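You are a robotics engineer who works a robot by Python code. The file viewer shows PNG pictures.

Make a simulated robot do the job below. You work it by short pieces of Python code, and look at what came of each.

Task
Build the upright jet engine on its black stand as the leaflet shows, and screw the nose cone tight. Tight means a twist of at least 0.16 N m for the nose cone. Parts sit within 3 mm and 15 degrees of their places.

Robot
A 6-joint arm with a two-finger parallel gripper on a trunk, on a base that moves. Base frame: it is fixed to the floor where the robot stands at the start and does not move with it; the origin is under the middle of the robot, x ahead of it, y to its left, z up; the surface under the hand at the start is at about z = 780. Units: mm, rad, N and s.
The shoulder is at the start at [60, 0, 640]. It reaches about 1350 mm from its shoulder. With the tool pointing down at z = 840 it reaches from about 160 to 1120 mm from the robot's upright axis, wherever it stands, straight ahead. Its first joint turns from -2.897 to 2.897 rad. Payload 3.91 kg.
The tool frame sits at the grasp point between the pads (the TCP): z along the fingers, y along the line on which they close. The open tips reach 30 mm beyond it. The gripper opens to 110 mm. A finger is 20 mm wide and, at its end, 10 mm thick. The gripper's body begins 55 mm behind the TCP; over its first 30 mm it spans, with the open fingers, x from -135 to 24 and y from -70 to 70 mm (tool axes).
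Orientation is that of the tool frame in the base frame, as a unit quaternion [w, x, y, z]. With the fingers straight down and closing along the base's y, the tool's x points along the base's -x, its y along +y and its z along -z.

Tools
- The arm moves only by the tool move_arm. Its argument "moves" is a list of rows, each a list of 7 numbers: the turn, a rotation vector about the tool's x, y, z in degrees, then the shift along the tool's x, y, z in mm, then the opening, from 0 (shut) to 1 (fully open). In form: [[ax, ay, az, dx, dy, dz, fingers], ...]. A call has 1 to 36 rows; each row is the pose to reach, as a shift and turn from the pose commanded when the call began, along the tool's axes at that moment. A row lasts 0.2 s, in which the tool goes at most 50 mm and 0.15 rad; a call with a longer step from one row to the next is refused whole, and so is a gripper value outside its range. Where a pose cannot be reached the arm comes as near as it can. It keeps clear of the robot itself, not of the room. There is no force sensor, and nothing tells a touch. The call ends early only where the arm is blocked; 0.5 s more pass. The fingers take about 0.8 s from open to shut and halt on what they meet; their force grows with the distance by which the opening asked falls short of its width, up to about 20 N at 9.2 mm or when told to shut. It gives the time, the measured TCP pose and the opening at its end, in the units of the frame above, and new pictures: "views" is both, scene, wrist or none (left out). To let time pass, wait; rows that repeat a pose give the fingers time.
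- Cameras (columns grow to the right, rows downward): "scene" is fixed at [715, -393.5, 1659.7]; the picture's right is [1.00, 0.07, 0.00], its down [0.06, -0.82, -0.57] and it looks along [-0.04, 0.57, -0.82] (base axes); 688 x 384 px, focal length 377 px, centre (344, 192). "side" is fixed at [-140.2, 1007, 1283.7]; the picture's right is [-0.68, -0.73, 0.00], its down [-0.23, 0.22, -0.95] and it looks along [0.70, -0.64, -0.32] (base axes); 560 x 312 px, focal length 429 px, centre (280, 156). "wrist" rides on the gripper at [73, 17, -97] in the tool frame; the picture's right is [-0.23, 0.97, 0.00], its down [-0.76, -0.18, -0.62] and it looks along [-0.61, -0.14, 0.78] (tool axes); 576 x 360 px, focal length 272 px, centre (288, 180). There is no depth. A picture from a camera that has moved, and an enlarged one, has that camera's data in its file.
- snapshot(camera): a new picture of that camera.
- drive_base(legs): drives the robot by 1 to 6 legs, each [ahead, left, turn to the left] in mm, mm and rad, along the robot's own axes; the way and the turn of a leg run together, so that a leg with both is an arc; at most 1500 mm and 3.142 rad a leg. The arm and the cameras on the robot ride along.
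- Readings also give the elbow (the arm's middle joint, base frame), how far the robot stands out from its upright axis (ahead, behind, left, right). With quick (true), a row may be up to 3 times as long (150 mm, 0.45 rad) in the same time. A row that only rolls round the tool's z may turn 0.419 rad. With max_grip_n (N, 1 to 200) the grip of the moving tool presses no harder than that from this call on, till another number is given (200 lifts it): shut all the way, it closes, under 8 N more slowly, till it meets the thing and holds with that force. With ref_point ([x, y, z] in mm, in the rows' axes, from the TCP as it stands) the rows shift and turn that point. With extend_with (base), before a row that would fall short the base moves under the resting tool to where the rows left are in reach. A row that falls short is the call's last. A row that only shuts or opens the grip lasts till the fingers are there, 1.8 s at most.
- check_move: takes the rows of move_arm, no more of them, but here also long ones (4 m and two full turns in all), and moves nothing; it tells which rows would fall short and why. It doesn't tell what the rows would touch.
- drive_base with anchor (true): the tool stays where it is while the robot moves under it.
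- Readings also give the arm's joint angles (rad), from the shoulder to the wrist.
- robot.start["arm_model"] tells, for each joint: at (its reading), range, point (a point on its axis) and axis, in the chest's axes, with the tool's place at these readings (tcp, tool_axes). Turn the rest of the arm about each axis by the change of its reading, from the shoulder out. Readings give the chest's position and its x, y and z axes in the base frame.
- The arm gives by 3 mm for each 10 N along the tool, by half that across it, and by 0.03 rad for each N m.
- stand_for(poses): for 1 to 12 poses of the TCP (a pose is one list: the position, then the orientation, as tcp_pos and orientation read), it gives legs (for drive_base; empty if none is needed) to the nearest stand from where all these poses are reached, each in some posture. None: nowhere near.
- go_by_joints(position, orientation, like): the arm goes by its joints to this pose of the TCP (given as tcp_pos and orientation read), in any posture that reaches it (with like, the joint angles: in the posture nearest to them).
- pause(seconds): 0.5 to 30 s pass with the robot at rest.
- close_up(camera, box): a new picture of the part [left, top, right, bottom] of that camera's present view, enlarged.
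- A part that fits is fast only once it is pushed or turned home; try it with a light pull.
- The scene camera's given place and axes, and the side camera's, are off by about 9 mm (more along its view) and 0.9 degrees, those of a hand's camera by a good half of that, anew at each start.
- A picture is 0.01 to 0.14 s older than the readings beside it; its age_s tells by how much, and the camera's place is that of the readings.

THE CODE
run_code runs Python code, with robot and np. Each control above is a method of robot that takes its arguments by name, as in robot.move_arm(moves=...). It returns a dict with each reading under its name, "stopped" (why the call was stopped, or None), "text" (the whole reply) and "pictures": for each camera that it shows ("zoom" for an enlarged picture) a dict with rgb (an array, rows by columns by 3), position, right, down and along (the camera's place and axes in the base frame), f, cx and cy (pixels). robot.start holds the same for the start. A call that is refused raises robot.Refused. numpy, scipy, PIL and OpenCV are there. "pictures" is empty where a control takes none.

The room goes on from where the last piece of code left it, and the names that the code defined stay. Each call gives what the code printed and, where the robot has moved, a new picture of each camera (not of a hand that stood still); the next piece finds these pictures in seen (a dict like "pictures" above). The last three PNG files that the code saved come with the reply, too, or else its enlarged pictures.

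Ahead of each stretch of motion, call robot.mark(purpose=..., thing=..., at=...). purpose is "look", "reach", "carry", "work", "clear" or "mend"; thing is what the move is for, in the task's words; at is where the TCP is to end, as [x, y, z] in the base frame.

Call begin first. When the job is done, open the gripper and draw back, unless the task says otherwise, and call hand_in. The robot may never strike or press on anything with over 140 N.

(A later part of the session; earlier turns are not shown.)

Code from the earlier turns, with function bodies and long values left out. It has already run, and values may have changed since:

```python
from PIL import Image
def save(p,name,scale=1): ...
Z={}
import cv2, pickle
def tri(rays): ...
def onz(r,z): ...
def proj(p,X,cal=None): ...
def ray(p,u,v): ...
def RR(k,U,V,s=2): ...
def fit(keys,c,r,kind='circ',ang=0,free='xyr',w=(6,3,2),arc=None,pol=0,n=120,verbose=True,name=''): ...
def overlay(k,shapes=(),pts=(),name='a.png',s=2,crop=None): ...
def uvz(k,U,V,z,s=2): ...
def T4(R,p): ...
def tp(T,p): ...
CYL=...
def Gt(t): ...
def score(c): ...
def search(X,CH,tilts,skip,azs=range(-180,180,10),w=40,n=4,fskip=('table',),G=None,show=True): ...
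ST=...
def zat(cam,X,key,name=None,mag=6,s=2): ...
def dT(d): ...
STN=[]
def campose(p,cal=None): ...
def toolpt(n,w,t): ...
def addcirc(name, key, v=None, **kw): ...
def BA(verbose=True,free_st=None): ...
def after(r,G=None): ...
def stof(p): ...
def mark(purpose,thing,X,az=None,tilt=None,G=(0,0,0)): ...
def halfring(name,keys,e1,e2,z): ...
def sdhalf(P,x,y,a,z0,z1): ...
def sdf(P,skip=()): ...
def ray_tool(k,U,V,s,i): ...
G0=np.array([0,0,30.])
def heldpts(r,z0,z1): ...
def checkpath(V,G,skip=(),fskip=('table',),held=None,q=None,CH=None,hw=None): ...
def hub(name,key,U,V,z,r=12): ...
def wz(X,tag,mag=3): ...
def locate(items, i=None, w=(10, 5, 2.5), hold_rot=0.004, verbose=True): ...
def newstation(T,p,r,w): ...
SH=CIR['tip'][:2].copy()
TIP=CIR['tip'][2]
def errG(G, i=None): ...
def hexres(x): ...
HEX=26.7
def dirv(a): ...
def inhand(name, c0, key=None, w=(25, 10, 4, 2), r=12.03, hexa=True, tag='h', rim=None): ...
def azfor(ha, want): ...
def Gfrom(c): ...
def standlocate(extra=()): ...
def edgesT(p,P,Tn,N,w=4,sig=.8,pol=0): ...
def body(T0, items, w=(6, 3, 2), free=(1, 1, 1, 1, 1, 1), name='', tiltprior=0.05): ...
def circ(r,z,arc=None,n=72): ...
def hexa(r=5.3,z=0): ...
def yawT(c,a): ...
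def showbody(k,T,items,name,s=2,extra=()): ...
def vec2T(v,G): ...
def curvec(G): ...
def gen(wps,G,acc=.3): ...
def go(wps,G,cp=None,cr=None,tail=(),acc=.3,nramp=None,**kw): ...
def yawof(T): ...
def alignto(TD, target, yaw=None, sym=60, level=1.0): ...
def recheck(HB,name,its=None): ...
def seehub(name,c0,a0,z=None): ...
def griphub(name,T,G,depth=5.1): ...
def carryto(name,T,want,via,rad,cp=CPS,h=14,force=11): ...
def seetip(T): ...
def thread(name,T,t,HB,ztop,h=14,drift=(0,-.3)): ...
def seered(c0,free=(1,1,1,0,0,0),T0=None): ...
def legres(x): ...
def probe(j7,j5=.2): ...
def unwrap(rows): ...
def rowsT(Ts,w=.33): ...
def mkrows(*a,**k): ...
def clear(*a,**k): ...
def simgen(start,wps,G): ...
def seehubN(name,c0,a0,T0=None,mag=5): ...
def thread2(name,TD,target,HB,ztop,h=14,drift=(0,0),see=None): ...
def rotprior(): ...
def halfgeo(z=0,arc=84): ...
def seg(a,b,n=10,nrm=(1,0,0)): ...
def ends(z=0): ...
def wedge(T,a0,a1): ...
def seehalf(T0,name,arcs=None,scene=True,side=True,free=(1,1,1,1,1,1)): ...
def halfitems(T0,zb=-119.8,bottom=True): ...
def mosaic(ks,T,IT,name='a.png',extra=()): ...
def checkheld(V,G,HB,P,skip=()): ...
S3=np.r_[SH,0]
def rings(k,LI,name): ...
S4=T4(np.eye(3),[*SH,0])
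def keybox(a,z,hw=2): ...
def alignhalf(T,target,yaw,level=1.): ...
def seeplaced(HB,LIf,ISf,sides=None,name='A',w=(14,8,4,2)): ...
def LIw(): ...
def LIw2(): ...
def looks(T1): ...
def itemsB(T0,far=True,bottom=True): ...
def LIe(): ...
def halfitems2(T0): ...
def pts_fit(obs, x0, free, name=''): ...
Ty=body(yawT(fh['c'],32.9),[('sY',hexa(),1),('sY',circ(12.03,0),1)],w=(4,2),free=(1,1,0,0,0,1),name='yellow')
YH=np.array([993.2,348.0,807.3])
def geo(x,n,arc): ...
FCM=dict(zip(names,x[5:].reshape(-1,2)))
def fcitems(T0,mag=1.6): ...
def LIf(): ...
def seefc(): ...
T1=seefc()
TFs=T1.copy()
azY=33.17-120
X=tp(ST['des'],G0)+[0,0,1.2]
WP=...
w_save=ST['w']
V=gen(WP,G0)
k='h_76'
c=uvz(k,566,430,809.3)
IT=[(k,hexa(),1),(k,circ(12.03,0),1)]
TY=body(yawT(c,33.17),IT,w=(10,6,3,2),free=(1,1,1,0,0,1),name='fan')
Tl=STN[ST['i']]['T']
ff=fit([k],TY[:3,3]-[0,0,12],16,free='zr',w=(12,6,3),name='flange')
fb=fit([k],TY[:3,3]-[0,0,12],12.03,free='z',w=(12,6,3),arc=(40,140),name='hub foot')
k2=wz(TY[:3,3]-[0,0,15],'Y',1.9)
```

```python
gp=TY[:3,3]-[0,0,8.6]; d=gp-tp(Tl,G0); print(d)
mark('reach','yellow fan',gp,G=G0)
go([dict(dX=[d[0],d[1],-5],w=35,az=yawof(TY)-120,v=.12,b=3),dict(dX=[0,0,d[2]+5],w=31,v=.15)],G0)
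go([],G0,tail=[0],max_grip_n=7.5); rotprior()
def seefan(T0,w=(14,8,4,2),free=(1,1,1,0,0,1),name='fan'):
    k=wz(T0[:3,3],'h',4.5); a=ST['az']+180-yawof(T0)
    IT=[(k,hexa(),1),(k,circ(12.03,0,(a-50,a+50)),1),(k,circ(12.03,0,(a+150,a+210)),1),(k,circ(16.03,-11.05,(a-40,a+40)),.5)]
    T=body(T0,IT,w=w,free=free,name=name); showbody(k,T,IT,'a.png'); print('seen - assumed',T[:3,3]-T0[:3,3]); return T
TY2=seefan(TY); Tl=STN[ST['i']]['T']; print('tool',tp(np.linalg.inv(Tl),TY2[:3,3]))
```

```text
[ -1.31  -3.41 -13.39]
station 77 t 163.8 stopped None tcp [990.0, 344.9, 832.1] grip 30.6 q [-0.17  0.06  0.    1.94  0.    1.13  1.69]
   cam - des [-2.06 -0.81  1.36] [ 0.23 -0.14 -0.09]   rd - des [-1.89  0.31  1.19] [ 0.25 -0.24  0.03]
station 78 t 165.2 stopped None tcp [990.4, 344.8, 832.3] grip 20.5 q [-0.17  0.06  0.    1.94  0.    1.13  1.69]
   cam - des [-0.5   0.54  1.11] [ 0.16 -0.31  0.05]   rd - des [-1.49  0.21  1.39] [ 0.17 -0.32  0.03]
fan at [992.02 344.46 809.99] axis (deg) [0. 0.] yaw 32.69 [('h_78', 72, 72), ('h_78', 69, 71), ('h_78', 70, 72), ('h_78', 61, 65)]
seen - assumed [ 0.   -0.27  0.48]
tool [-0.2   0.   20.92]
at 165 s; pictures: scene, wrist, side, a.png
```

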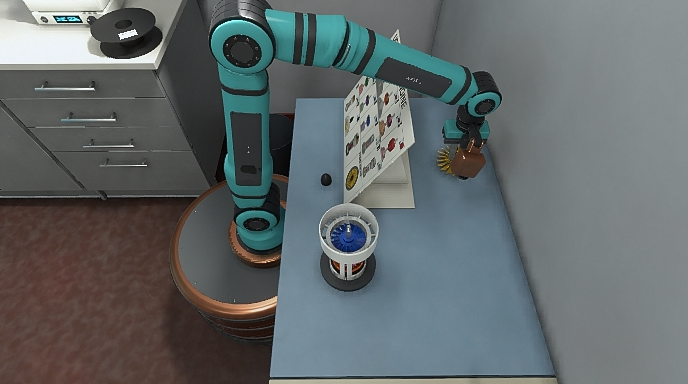

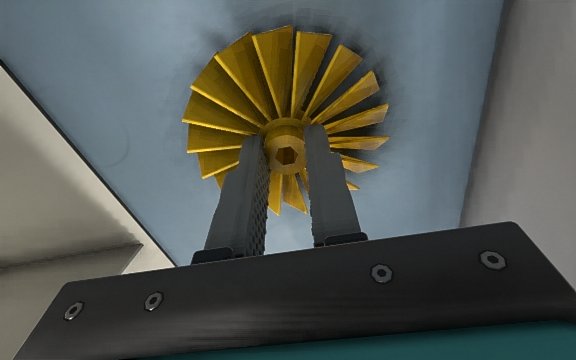

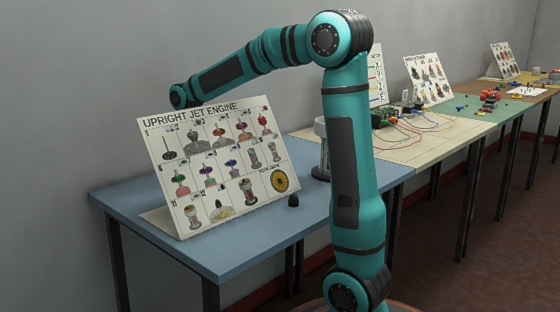

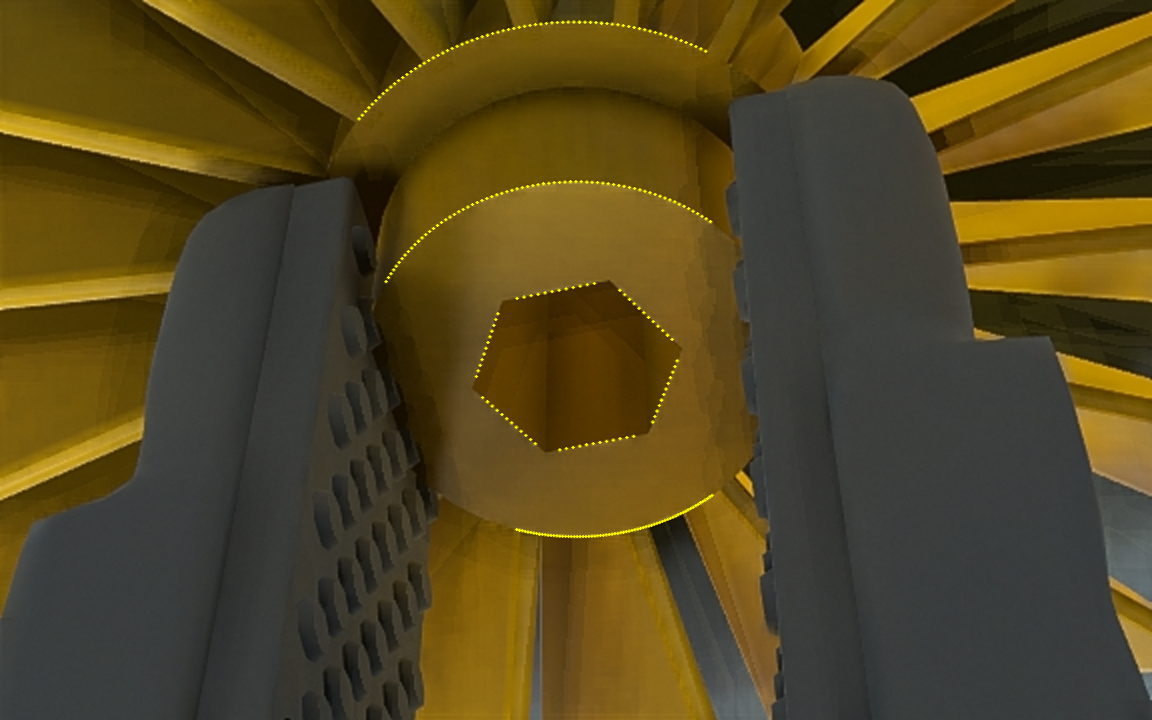

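```python
HBY=np.linalg.inv(Tl)@TY2; GY=HBY[:3,3].copy()
CYL.pop('yellow',None); CYL.pop('yhub',None)
YPTS=np.vstack([circ(r,z,n=48)[0] for r,z in ((56,-27),(56,-11),(35,-27),(16,-32),(5,-32))])
azP=ST['az']+((HEX-yawof(TY2)+30)%60-30); print(azP)
X0=tp(ST['des'],GY)
WP=[dict(X=X0+[0,0,55],b=30,v=.6),dict(X=[975,130,975],b=80),dict(X=[800,30,1026],az=azP,b=40),dict(X=[*SH,1028],b=14,v=.7),dict(X=[*SH,1010],v=.25)]
V=gen(WP,GY); m=checkpath(V,GY,hw=22); m2=checkheld(V,GY,HBY,YPTS,skip=('table',)); assert m>12 and m2>4
mark('carry','yellow fan',WP[-1]['X'],az=azP,G=GY)
go(WP,GY,cp=(-2.4,1.6,1.2),nramp=8,max_grip_n=11)
rotprior(); save(ST['p'],'w.png',2)
T1=seefan(STN[ST['i']]['T']@HBY,w=(8,4,2))
zat('side',np.r_[SH,985],'dK',mag=8); overlay('dK',[tp(T1,circ(r,z)[0]) for r,z in ((12,0),(16,-11),(16,-31))],name='b.png')
```

```text
-93.2630260021565
17 rows; least clearance [('arm-leaflet', 27, 0), ('fing-shaft', 30, 16), ('fing-fcs', 36, 16), ('arm-table', 37, 0), ('hand-wall', 57, 0), ('hand-leaflet', 61, 8)] end q [ 0.68 -0.35  0.    1.96 -0.    1.53  0.95]
held [('shaft', 6.3, 16), ('fcs', 13.4, 16), ('b2', 50.6, 16), ('B', 54.8, 16), ('A', 54.9, 16), ('b1', 57.9, 16)]
station 79 t 169.2 stopped None tcp [700.2, -0.6, 1031.3] grip 20.5 q [ 0.68 -0.35  0.    1.96  0.    1.53  0.94]
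   cam - des [-0.6   0.46  0.03] [ 0.24 -0.15  0.21]   rd - des [ 0.31 -0.36  0.38] [ 0.08 -0.08  0.18]
fan at [ 699.93   -0.43 1010.  ] axis (deg) [ 0.21 -0.03] yaw 26.98 [('h_79', 72, 72), ('h_79', 69, 72), ('h_79', 69, 71), ('h_79', 57, 59)]
seen - assumed [ 0.01 -0.04  0.01]
at 169 s; pictures: scene, wrist, side, w.png, a.png, b.png
```

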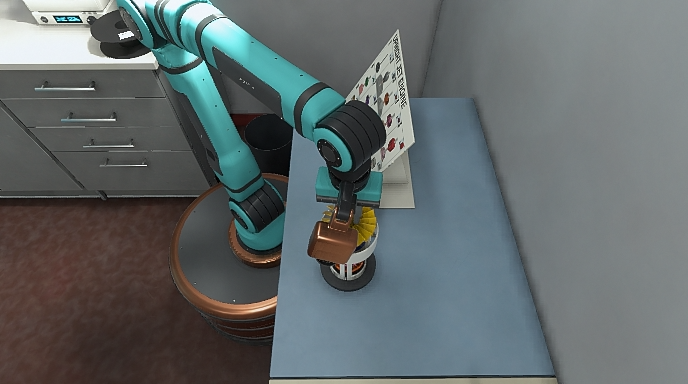

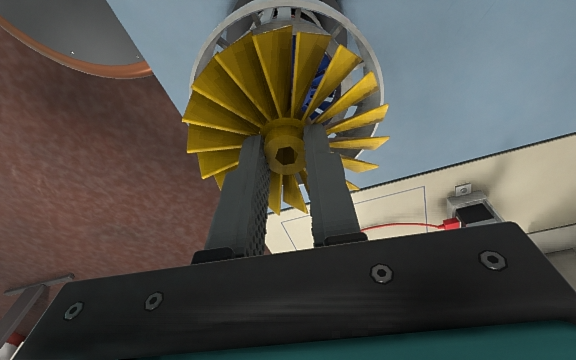

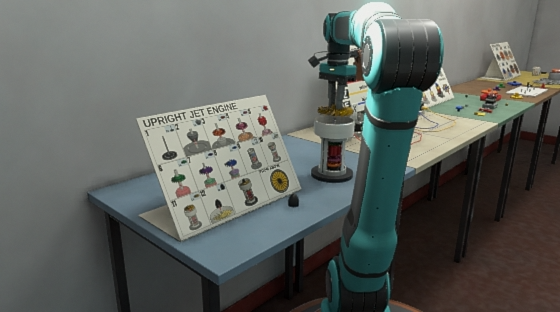

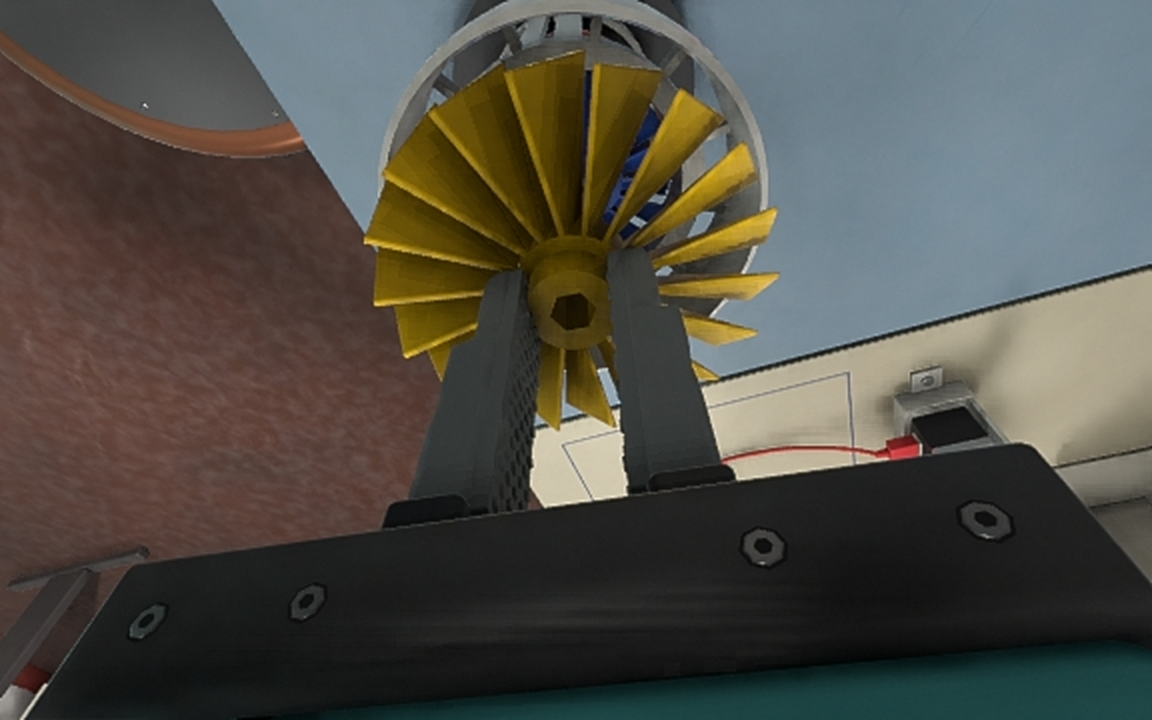

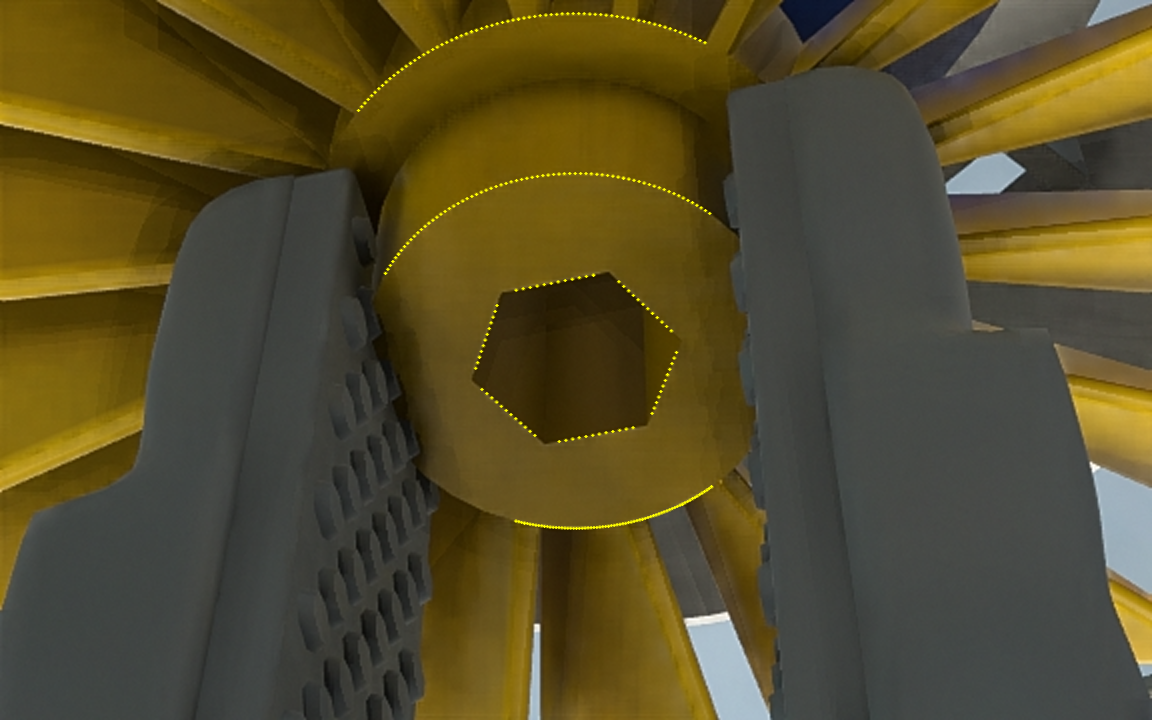

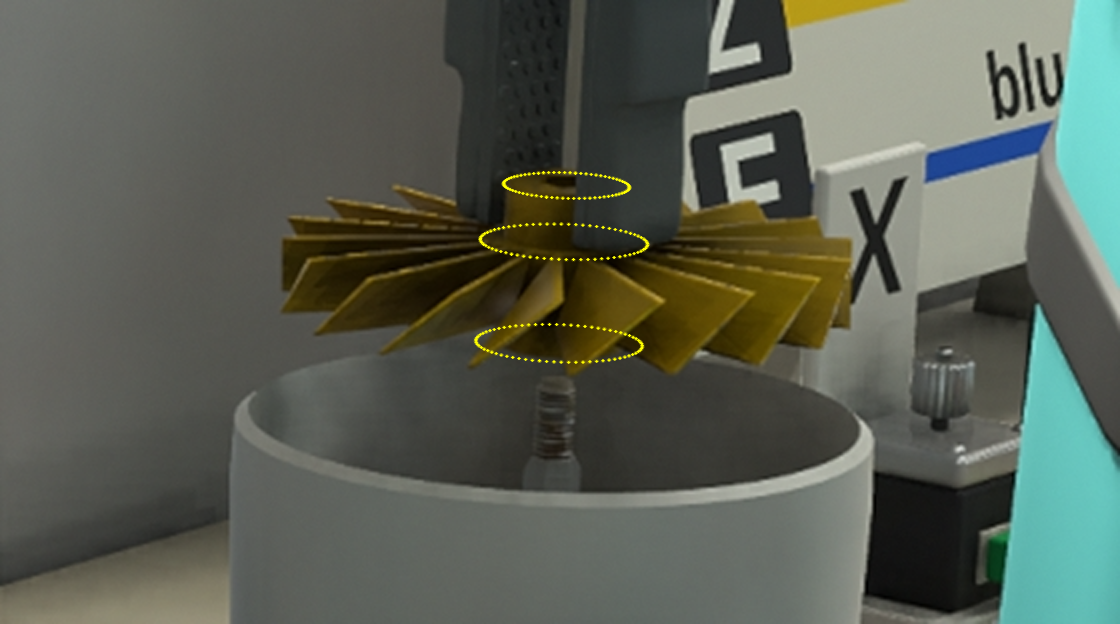

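```python
TFs2=body(T4(np.eye(3),TFs[:3,3]),[('sK',circ(*FCM['ri'],(0,180)),1),('sK',circ(*FCM['ro'],(-20,200)),1),('sK',circ(*FCM['ti'],(170,370)),1),('sK',circ(*FCM['to'],(-10,190)),1)],w=(3,2),free=(1,1,0,0,0,0),name='case (scene)')
cF=np.r_[(TFs2[:2,3]+TFs[:2,3])/2,920.4]; print(cF)
HBY=np.linalg.inv(STN[ST['i']]['T'])@T1
def LIy(arcs=((5,165),(-20,165))):
    k=wz(cF+[0,15,44],'R',2.2)
    return [(k,cF+[0,0,43.85],59.08,arcs[0],1),(k,cF+[0,0,41.8],61.6,arcs[1],1)]
LI=LIy(); Tl=locate(LI,hold_rot=.002,w=(8,4,2)); T1=Tl@HBY; rings(LI[0][0],LI,'a.png')
print('hub',T1[:3,3]-S3,np.degrees(T1[:2,2]),yawof(T1))
overlay('dK',[tp(T1,circ(r,z)[0]) for r,z in ((12,0),(16,-11),(55.5,-11.5))]+[tp(S4,circ(2.95,TIP,n=16)[0])],name='b.png')
```

```text
case (scene) at [700.02  -0.01 920.63] axis (deg) [0. 0.] yaw 0.0 [('sK', 72, 72), ('sK', 71, 72), ('sK', 68, 72), ('sK', 72, 72)]
[699.97  -0.12 920.4 ]
located 79 true-des [-0.23 -0.89  0.2 ] [ 0.16 -0.1   0.2 ] true-cmd [ 2.17 -2.49 -1.  ]
  inliers [('R_79', 47), ('R_79', 37)]
hub [  -0.19   -0.88 1010.2 ] [ 0.23 -0.03] 26.979685063015832
at 169 s; pictures: a.png, b.png
```

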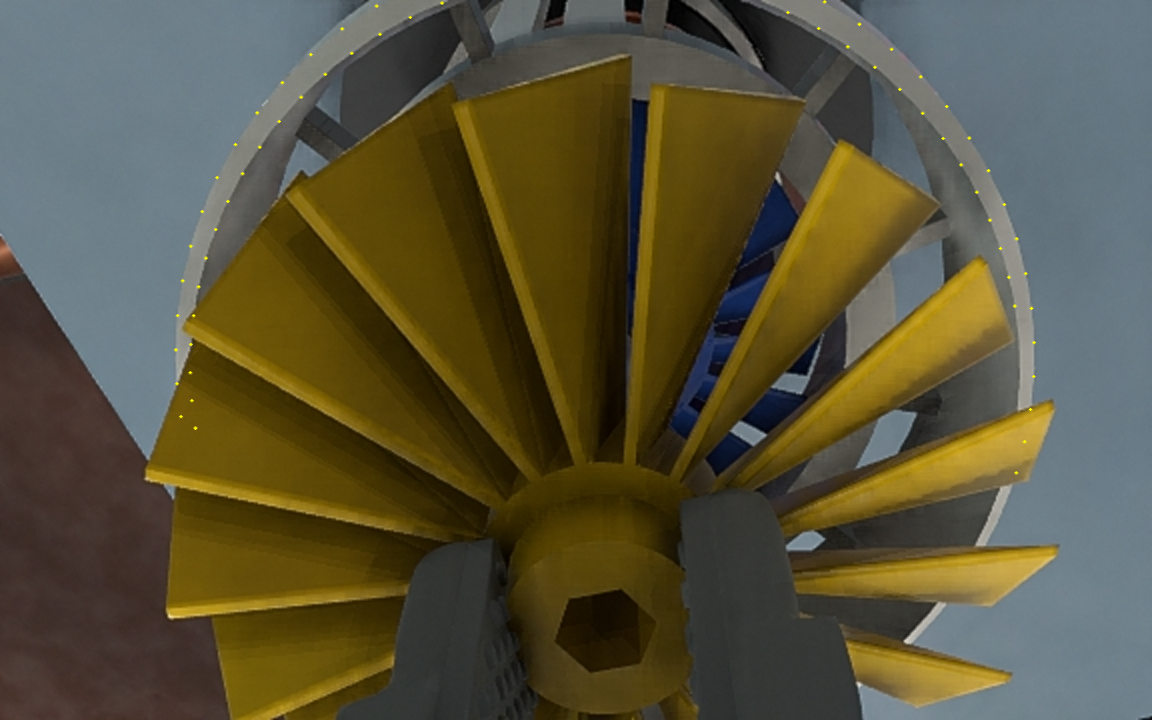

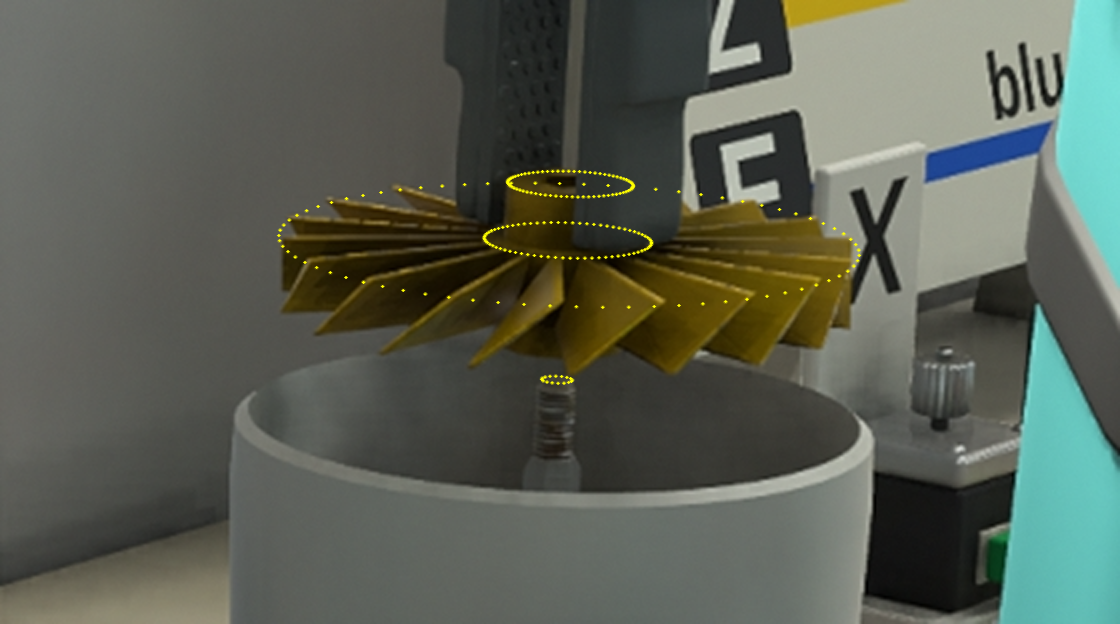

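```python
T1[:2,3]+=[.2,.3]
GP,w1=alignto(T1,[SH[0]+.2,SH[1],T1[2,3]-3],HEX,level=1); dzy=w1['X'][2]-(T1[2,3]-3)
mark('carry','yellow fan',[*SH,958],G=GP)
go([w1|dict(v=.07,b=1),dict(X=np.r_[w1['X'][:2],975+dzy],v=.16)],GP)
rotprior(); T1=seefan(STN[ST['i']]['T']@HBY,w=(8,4,2))
LI=LIy(); Tl=locate(LI,hold_rot=.002,w=(8,4,2)); T1=Tl@HBY; rings(LI[0][0],LI,'c.png'); print('hub',T1[:3,3]-S3,np.degrees(T1[:2,2]),yawof(T1))
zat('side',np.r_[SH,965],'dK',mag=8); overlay('dK',[tp(T1,circ(r,z)[0]) for r,z in ((12,0),(54.5,-11.5))],name='b.png')
```

```text
shift [ 0.19  0.58 -3.  ] yaw -0.28 level [-0.03 -0.23]
station 80 t 170.8 stopped None tcp [700.0, 0.3, 996.3] grip 20.5 q [ 0.68 -0.35  0.    2.02  0.01  1.46  0.95]
   cam - des [0.5  0.15 1.01] [ 0.33 -0.04  0.02]   rd - des [ 0.   -0.04  0.58] [ 0.18 -0.1  -0.02]
fan at [700.08   0.21 974.84] axis (deg) [ 0.03 -0.09] yaw 26.28 [('h_80', 67, 72), ('h_80', 62, 72), ('h_80', 66, 71), ('h_80', 55, 57)]
seen - assumed [-0.02  0.02  0.04]
located 80 true-des [ 0.04 -0.98  0.12] [ 0.25 -0.07  0.  ] true-cmd [ 2.44 -2.58 -1.08]
  inliers [('R_80', 45), ('R_80', 42)]
hub [  0.26  -0.35 974.92] [ 0.04 -0.09] 26.500356753554698
at 171 s; pictures: scene, wrist, side, a.png, c.png, b.png
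```

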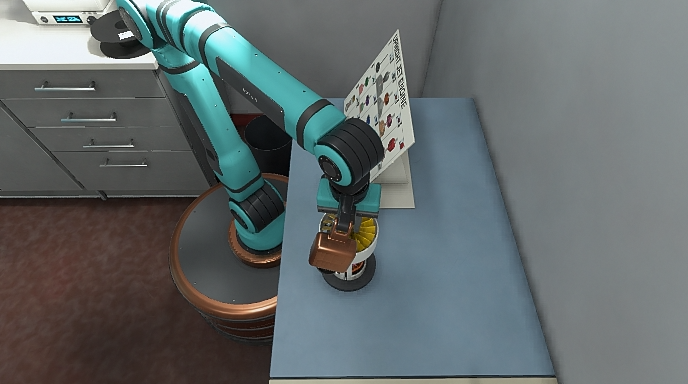

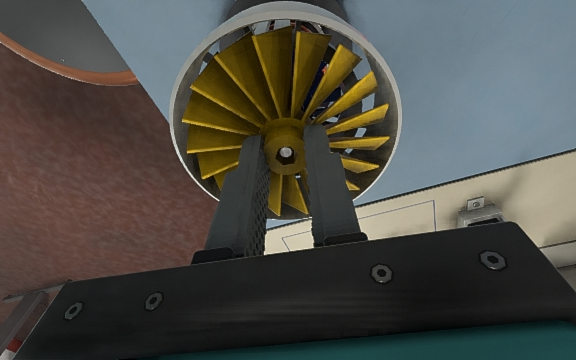

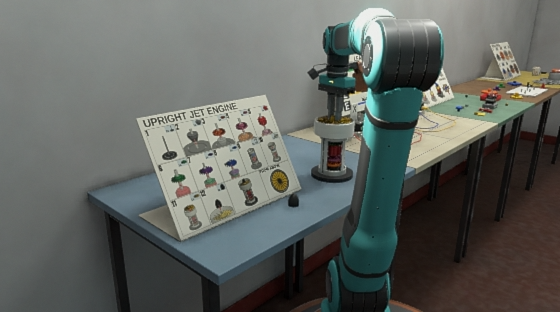

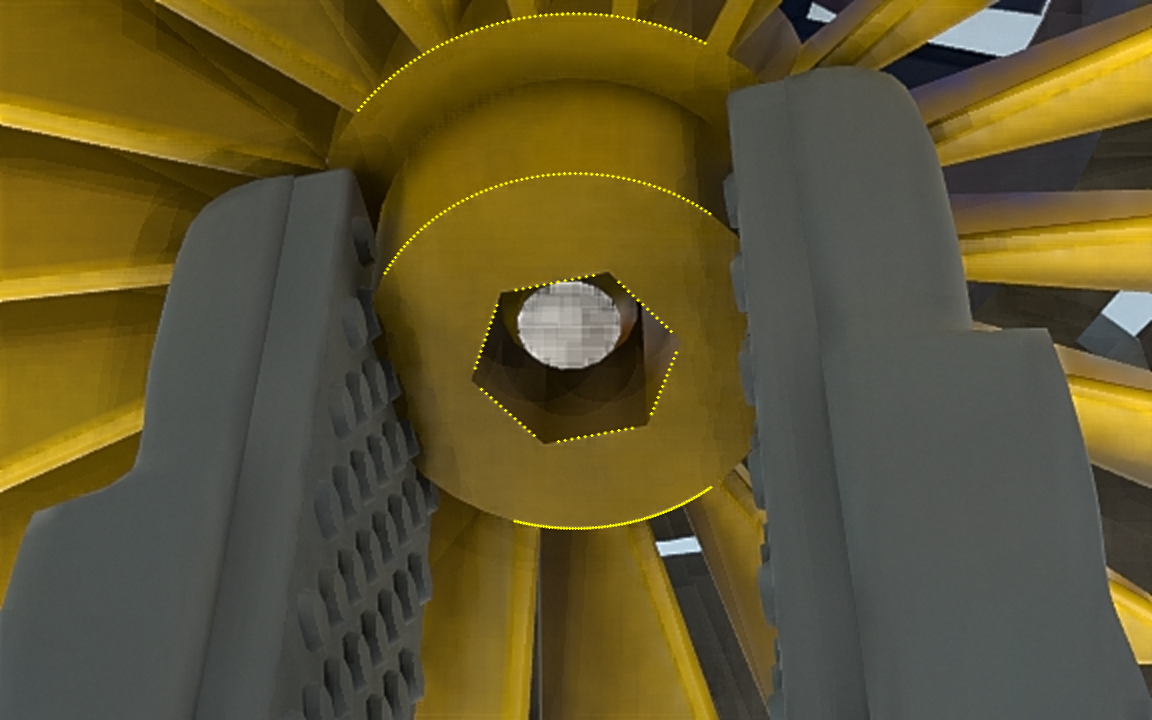

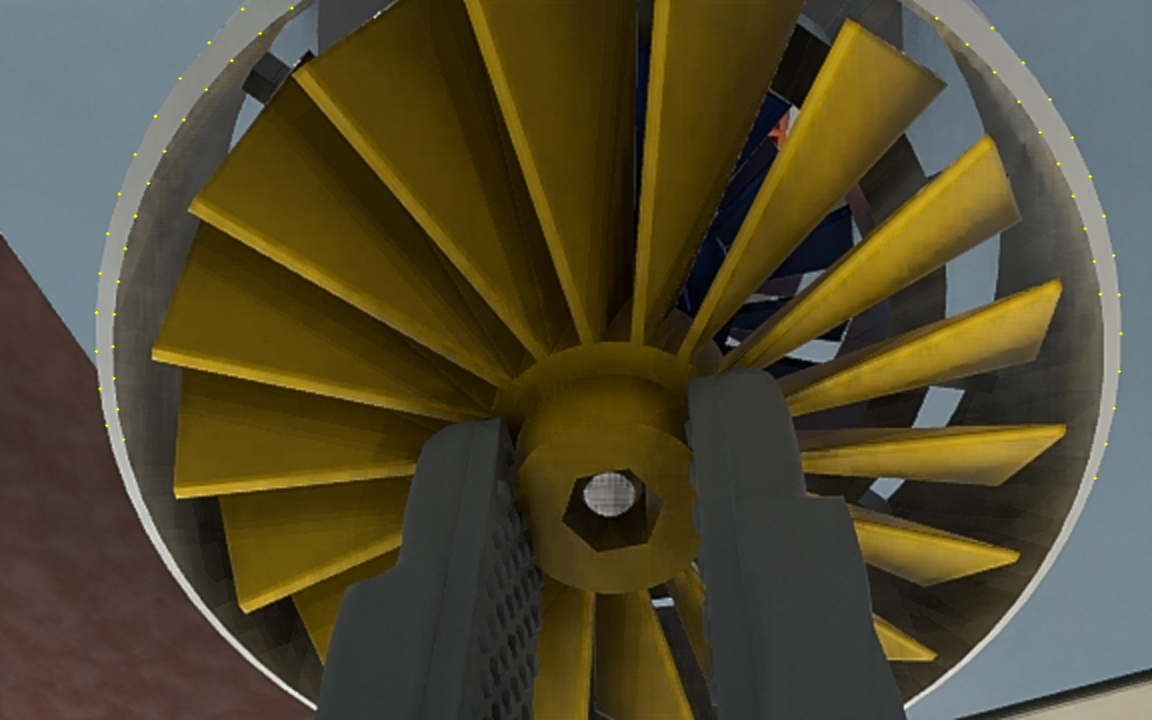

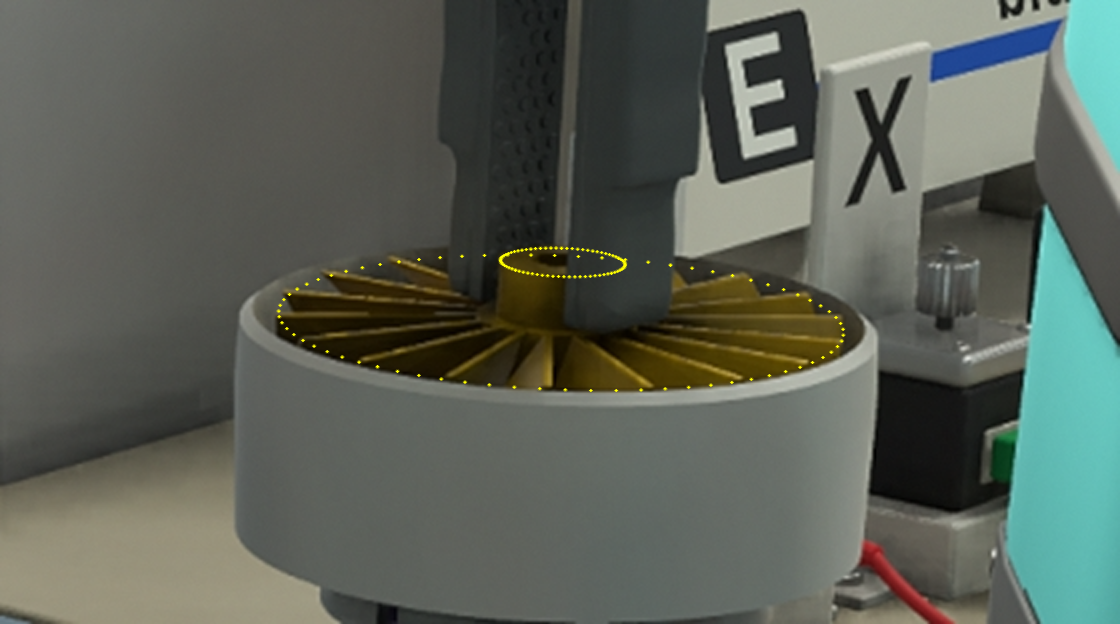

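```python
go([dict(dX=[-.15,.15,956.3-T1[2,3]],v=.2)],GP)
rotprior(); T1=seefan(STN[ST['i']]['T']@HBY,w=(8,4,2)); HB2=np.linalg.inv(STN[ST['i']]['T'])@T1
k=wz(cF+[0,0,44],'R',1.7); kT=wz([*SH,TIP],'T',6)
LI=[(k,cF+[0,0,43.85],59.08,(5,165),1),(k,cF+[0,0,41.8],61.6,(-40,215),1),(kT,[*SH,TIP],2.95,None,.4)]
Tl=locate(LI,hold_rot=.002,w=(8,4,2)); T1=Tl@HB2; rings(LI[0][0],LI,'c.png'); print('hub',T1[:3,3]-S3,np.degrees(T1[:2,2]),yawof(T1))
zat('side',np.r_[SH,965],'dK',mag=8); overlay('dK',[tp(T1,circ(r,z)[0]) for r,z in ((12,0),)],name='b.png')
```

```text
station 81 t 171.6 stopped None tcp [700.9, 0.1, 980.7] grip 20.5 q [ 0.68 -0.35  0.    2.05  0.01  1.43  0.95]
   cam - des [-0.63  1.23  3.52] [ 0.28 -0.26 -0.02]   rd - des [ 1.05 -0.39  3.6 ] [ 0.18 -0.26 -0.11]
fan at [700.03   0.32 956.19] axis (deg) [-0.16 -0.07] yaw 26.28 [('h_81', 55, 71), ('h_81', 72, 72), ('h_81', 38, 65), ('h_81', 60, 61)]
seen - assumed [ 0.   -0.01  0.01]
located 81 true-des [0.47 1.26 1.5 ] [-4.78  0.07 -0.09] true-cmd [ 2.87 -0.34  0.3 ]
  inliers [('R_81', 11), ('R_81', 12), ('T_81', 21)]
hub [  0.49   0.19 957.78] [0.18 4.93] 26.155949044474042
at 172 s; pictures: scene, wrist, side, a.png, c.png, b.png
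```

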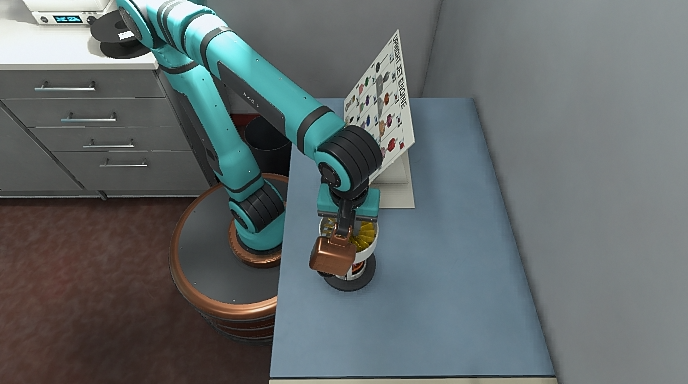

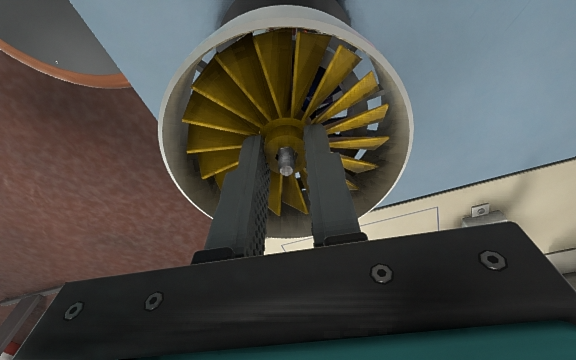

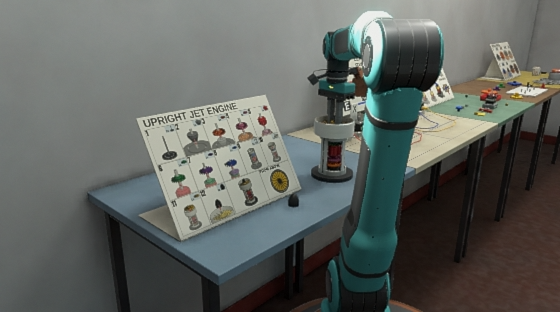

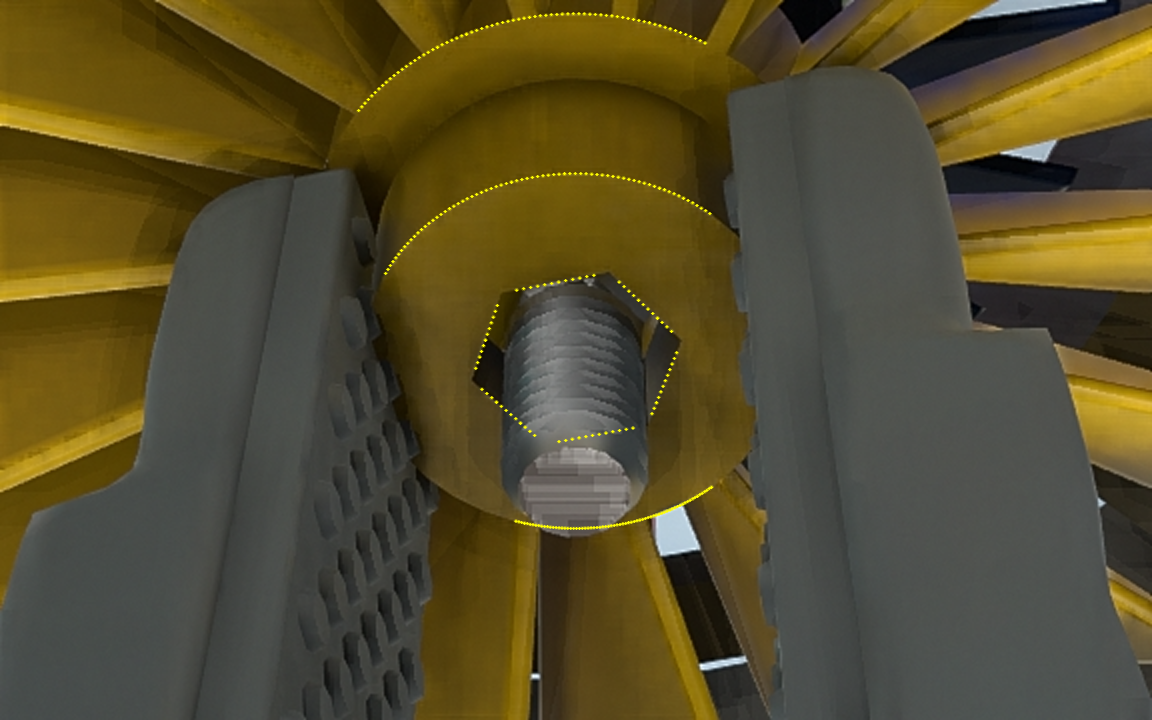

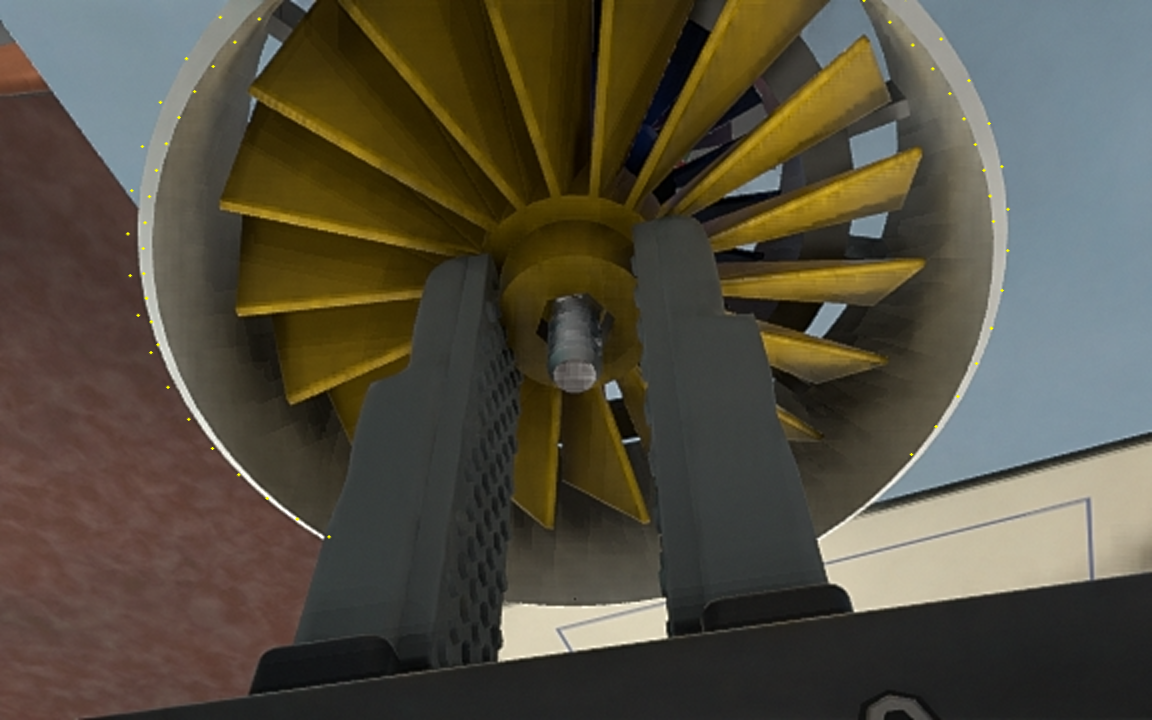

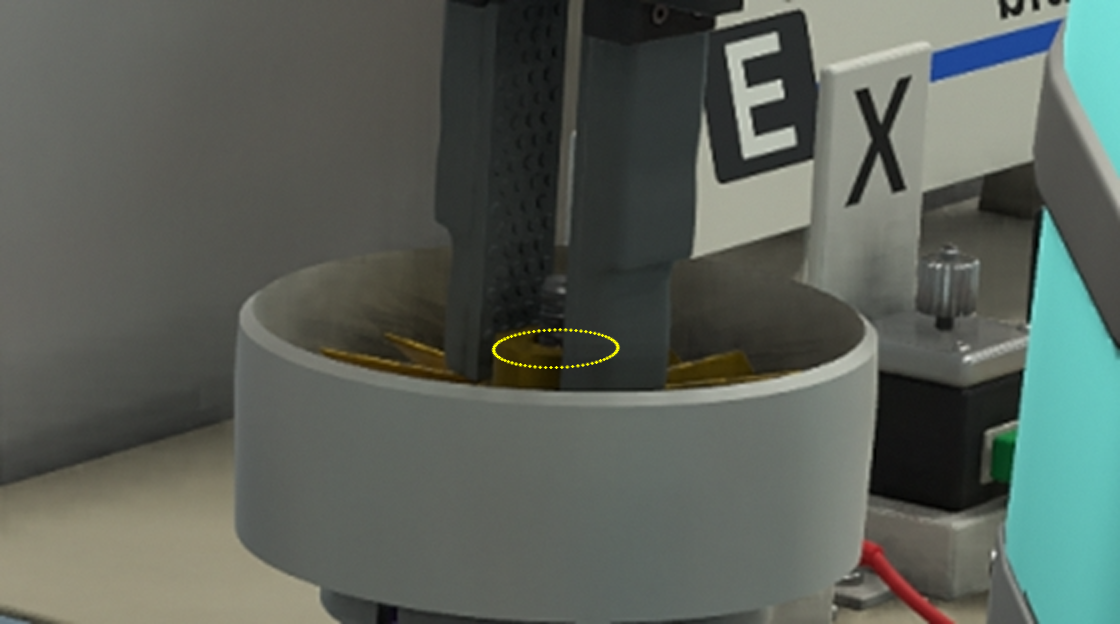

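```python
rotprior(); STN[ST['i']]['T'][:3,3]=ST['des'][:3,3]+[.1,-.8,3.2]
Tl=locate(LI,hold_rot=.001,w=(5,3,2)); T1=Tl@HB2; print('hub',T1[:3,3]-S3,np.degrees(T1[:2,2]),yawof(T1))
overlay('dK',[tp(T1,circ(r,z)[0]) for r,z in ((12,0),)],name='b.png')
zat('side',[622.3,248.6,798],'dN',mag=14); save(Z['dN'],'a.png',2)
zat('scene',[622.3,248.6,795],'sN',mag=16); save(Z['sN'],'c.png',2)
```

```text
located 81 true-des [-0.06 -0.89  2.81] [ 0.43 -0.33 -0.06] true-cmd [ 2.34 -2.49  1.61]
  inliers [('R_81', 38), ('R_81', 47), ('T_81', 62)]
hub [  0.11  -0.06 959.  ] [-0.22 -0.27] 26.28034040422344
at 172 s; pictures: b.png, a.png, c.png
```

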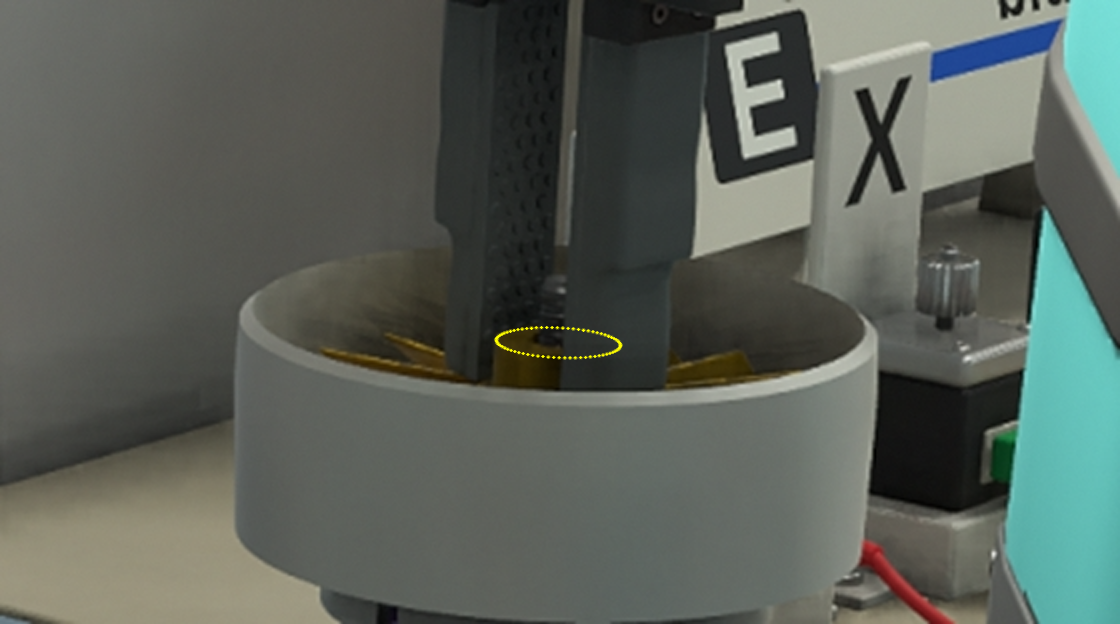

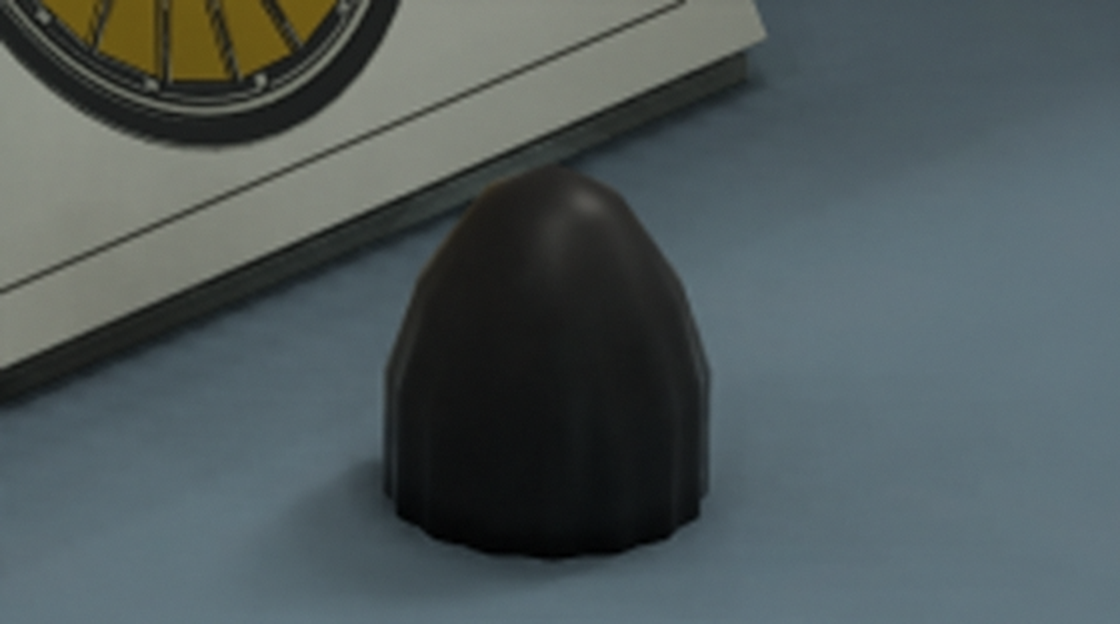

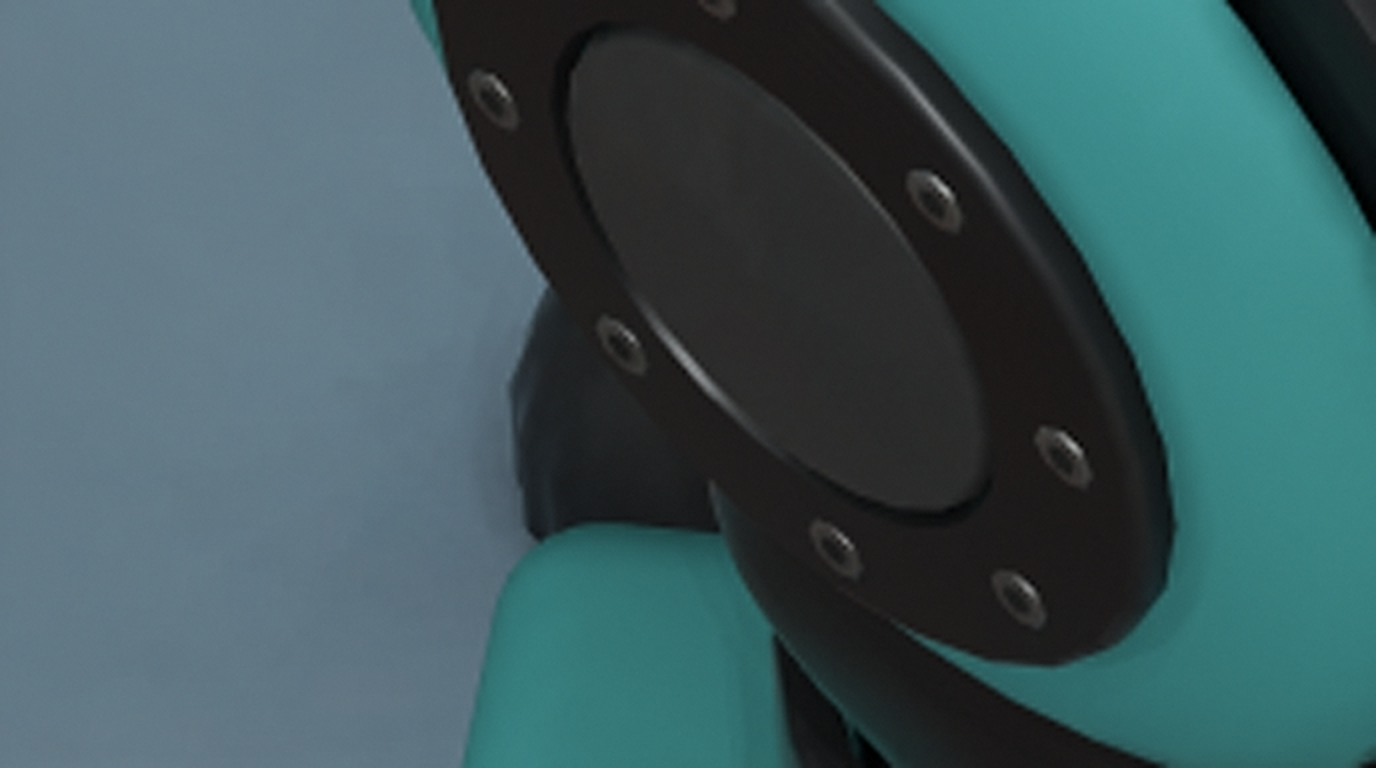

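```python
rs=[RR('dN',548,495),RR('dN',555,163)]
print(onz(rs[0],779.3))
# cone silhouette in wrist picture of station 53 (located) 
Image.fromarray(cv2.resize((np.clip((Z['Hd_55']['rgb']/255.)**.5,0,1)*255).astype(np.uint8),None,fx=2,fy=2,interpolation=cv2.INTER_CUBIC)).save('a.png')
ks=[k for k in Z if k.endswith('_53') or k.endswith('_55')]; print(ks)
NC=np.array([622.3,248.6,779.3])
for kk in ('A3_53','A_53'):
    f=fit([kk],NC,15.6,free='xy',w=(6,3,2),arc=(170,300),name=kk)
overlay('A3_53',[f,tp(T4(np.eye(3),f['c']),circ(16,13)[0])],pts=[f['c']+[0,0,36]],name='b.png')
overlay('dN',[f,tp(T4(np.eye(3),f['c']),circ(16,13)[0])],pts=[f['c']+[0,0,36]],name='c.png')
R=search(NC+[0,0,2],ST['CH'],(0,),('nose',),azs=range(-170,180,10),w=46,n=40,G=G0)
```

```text
[621.29 250.7  779.3 ]
['A_53', 'A2_53', 'S_53', 'T_53', 'A3_53', 'Ha_55', 'Hb_55', 'S_55', 'T_55', 'Hc_55', 'Hd_55']
A3_53 circ {'x': 622.33, 'y': 250.12, 'z': 779.3, 'r': 15.6, 'a': 0.0} inl 93 / 120 med 0.49
A_53 circ {'x': 622.34, 'y': 250.2, 'z': 779.3, 'r': 15.6, 'a': 0.0} inl 115 / 120 med 0.37
at 172 s; pictures: a.png, b.png, c.png
```

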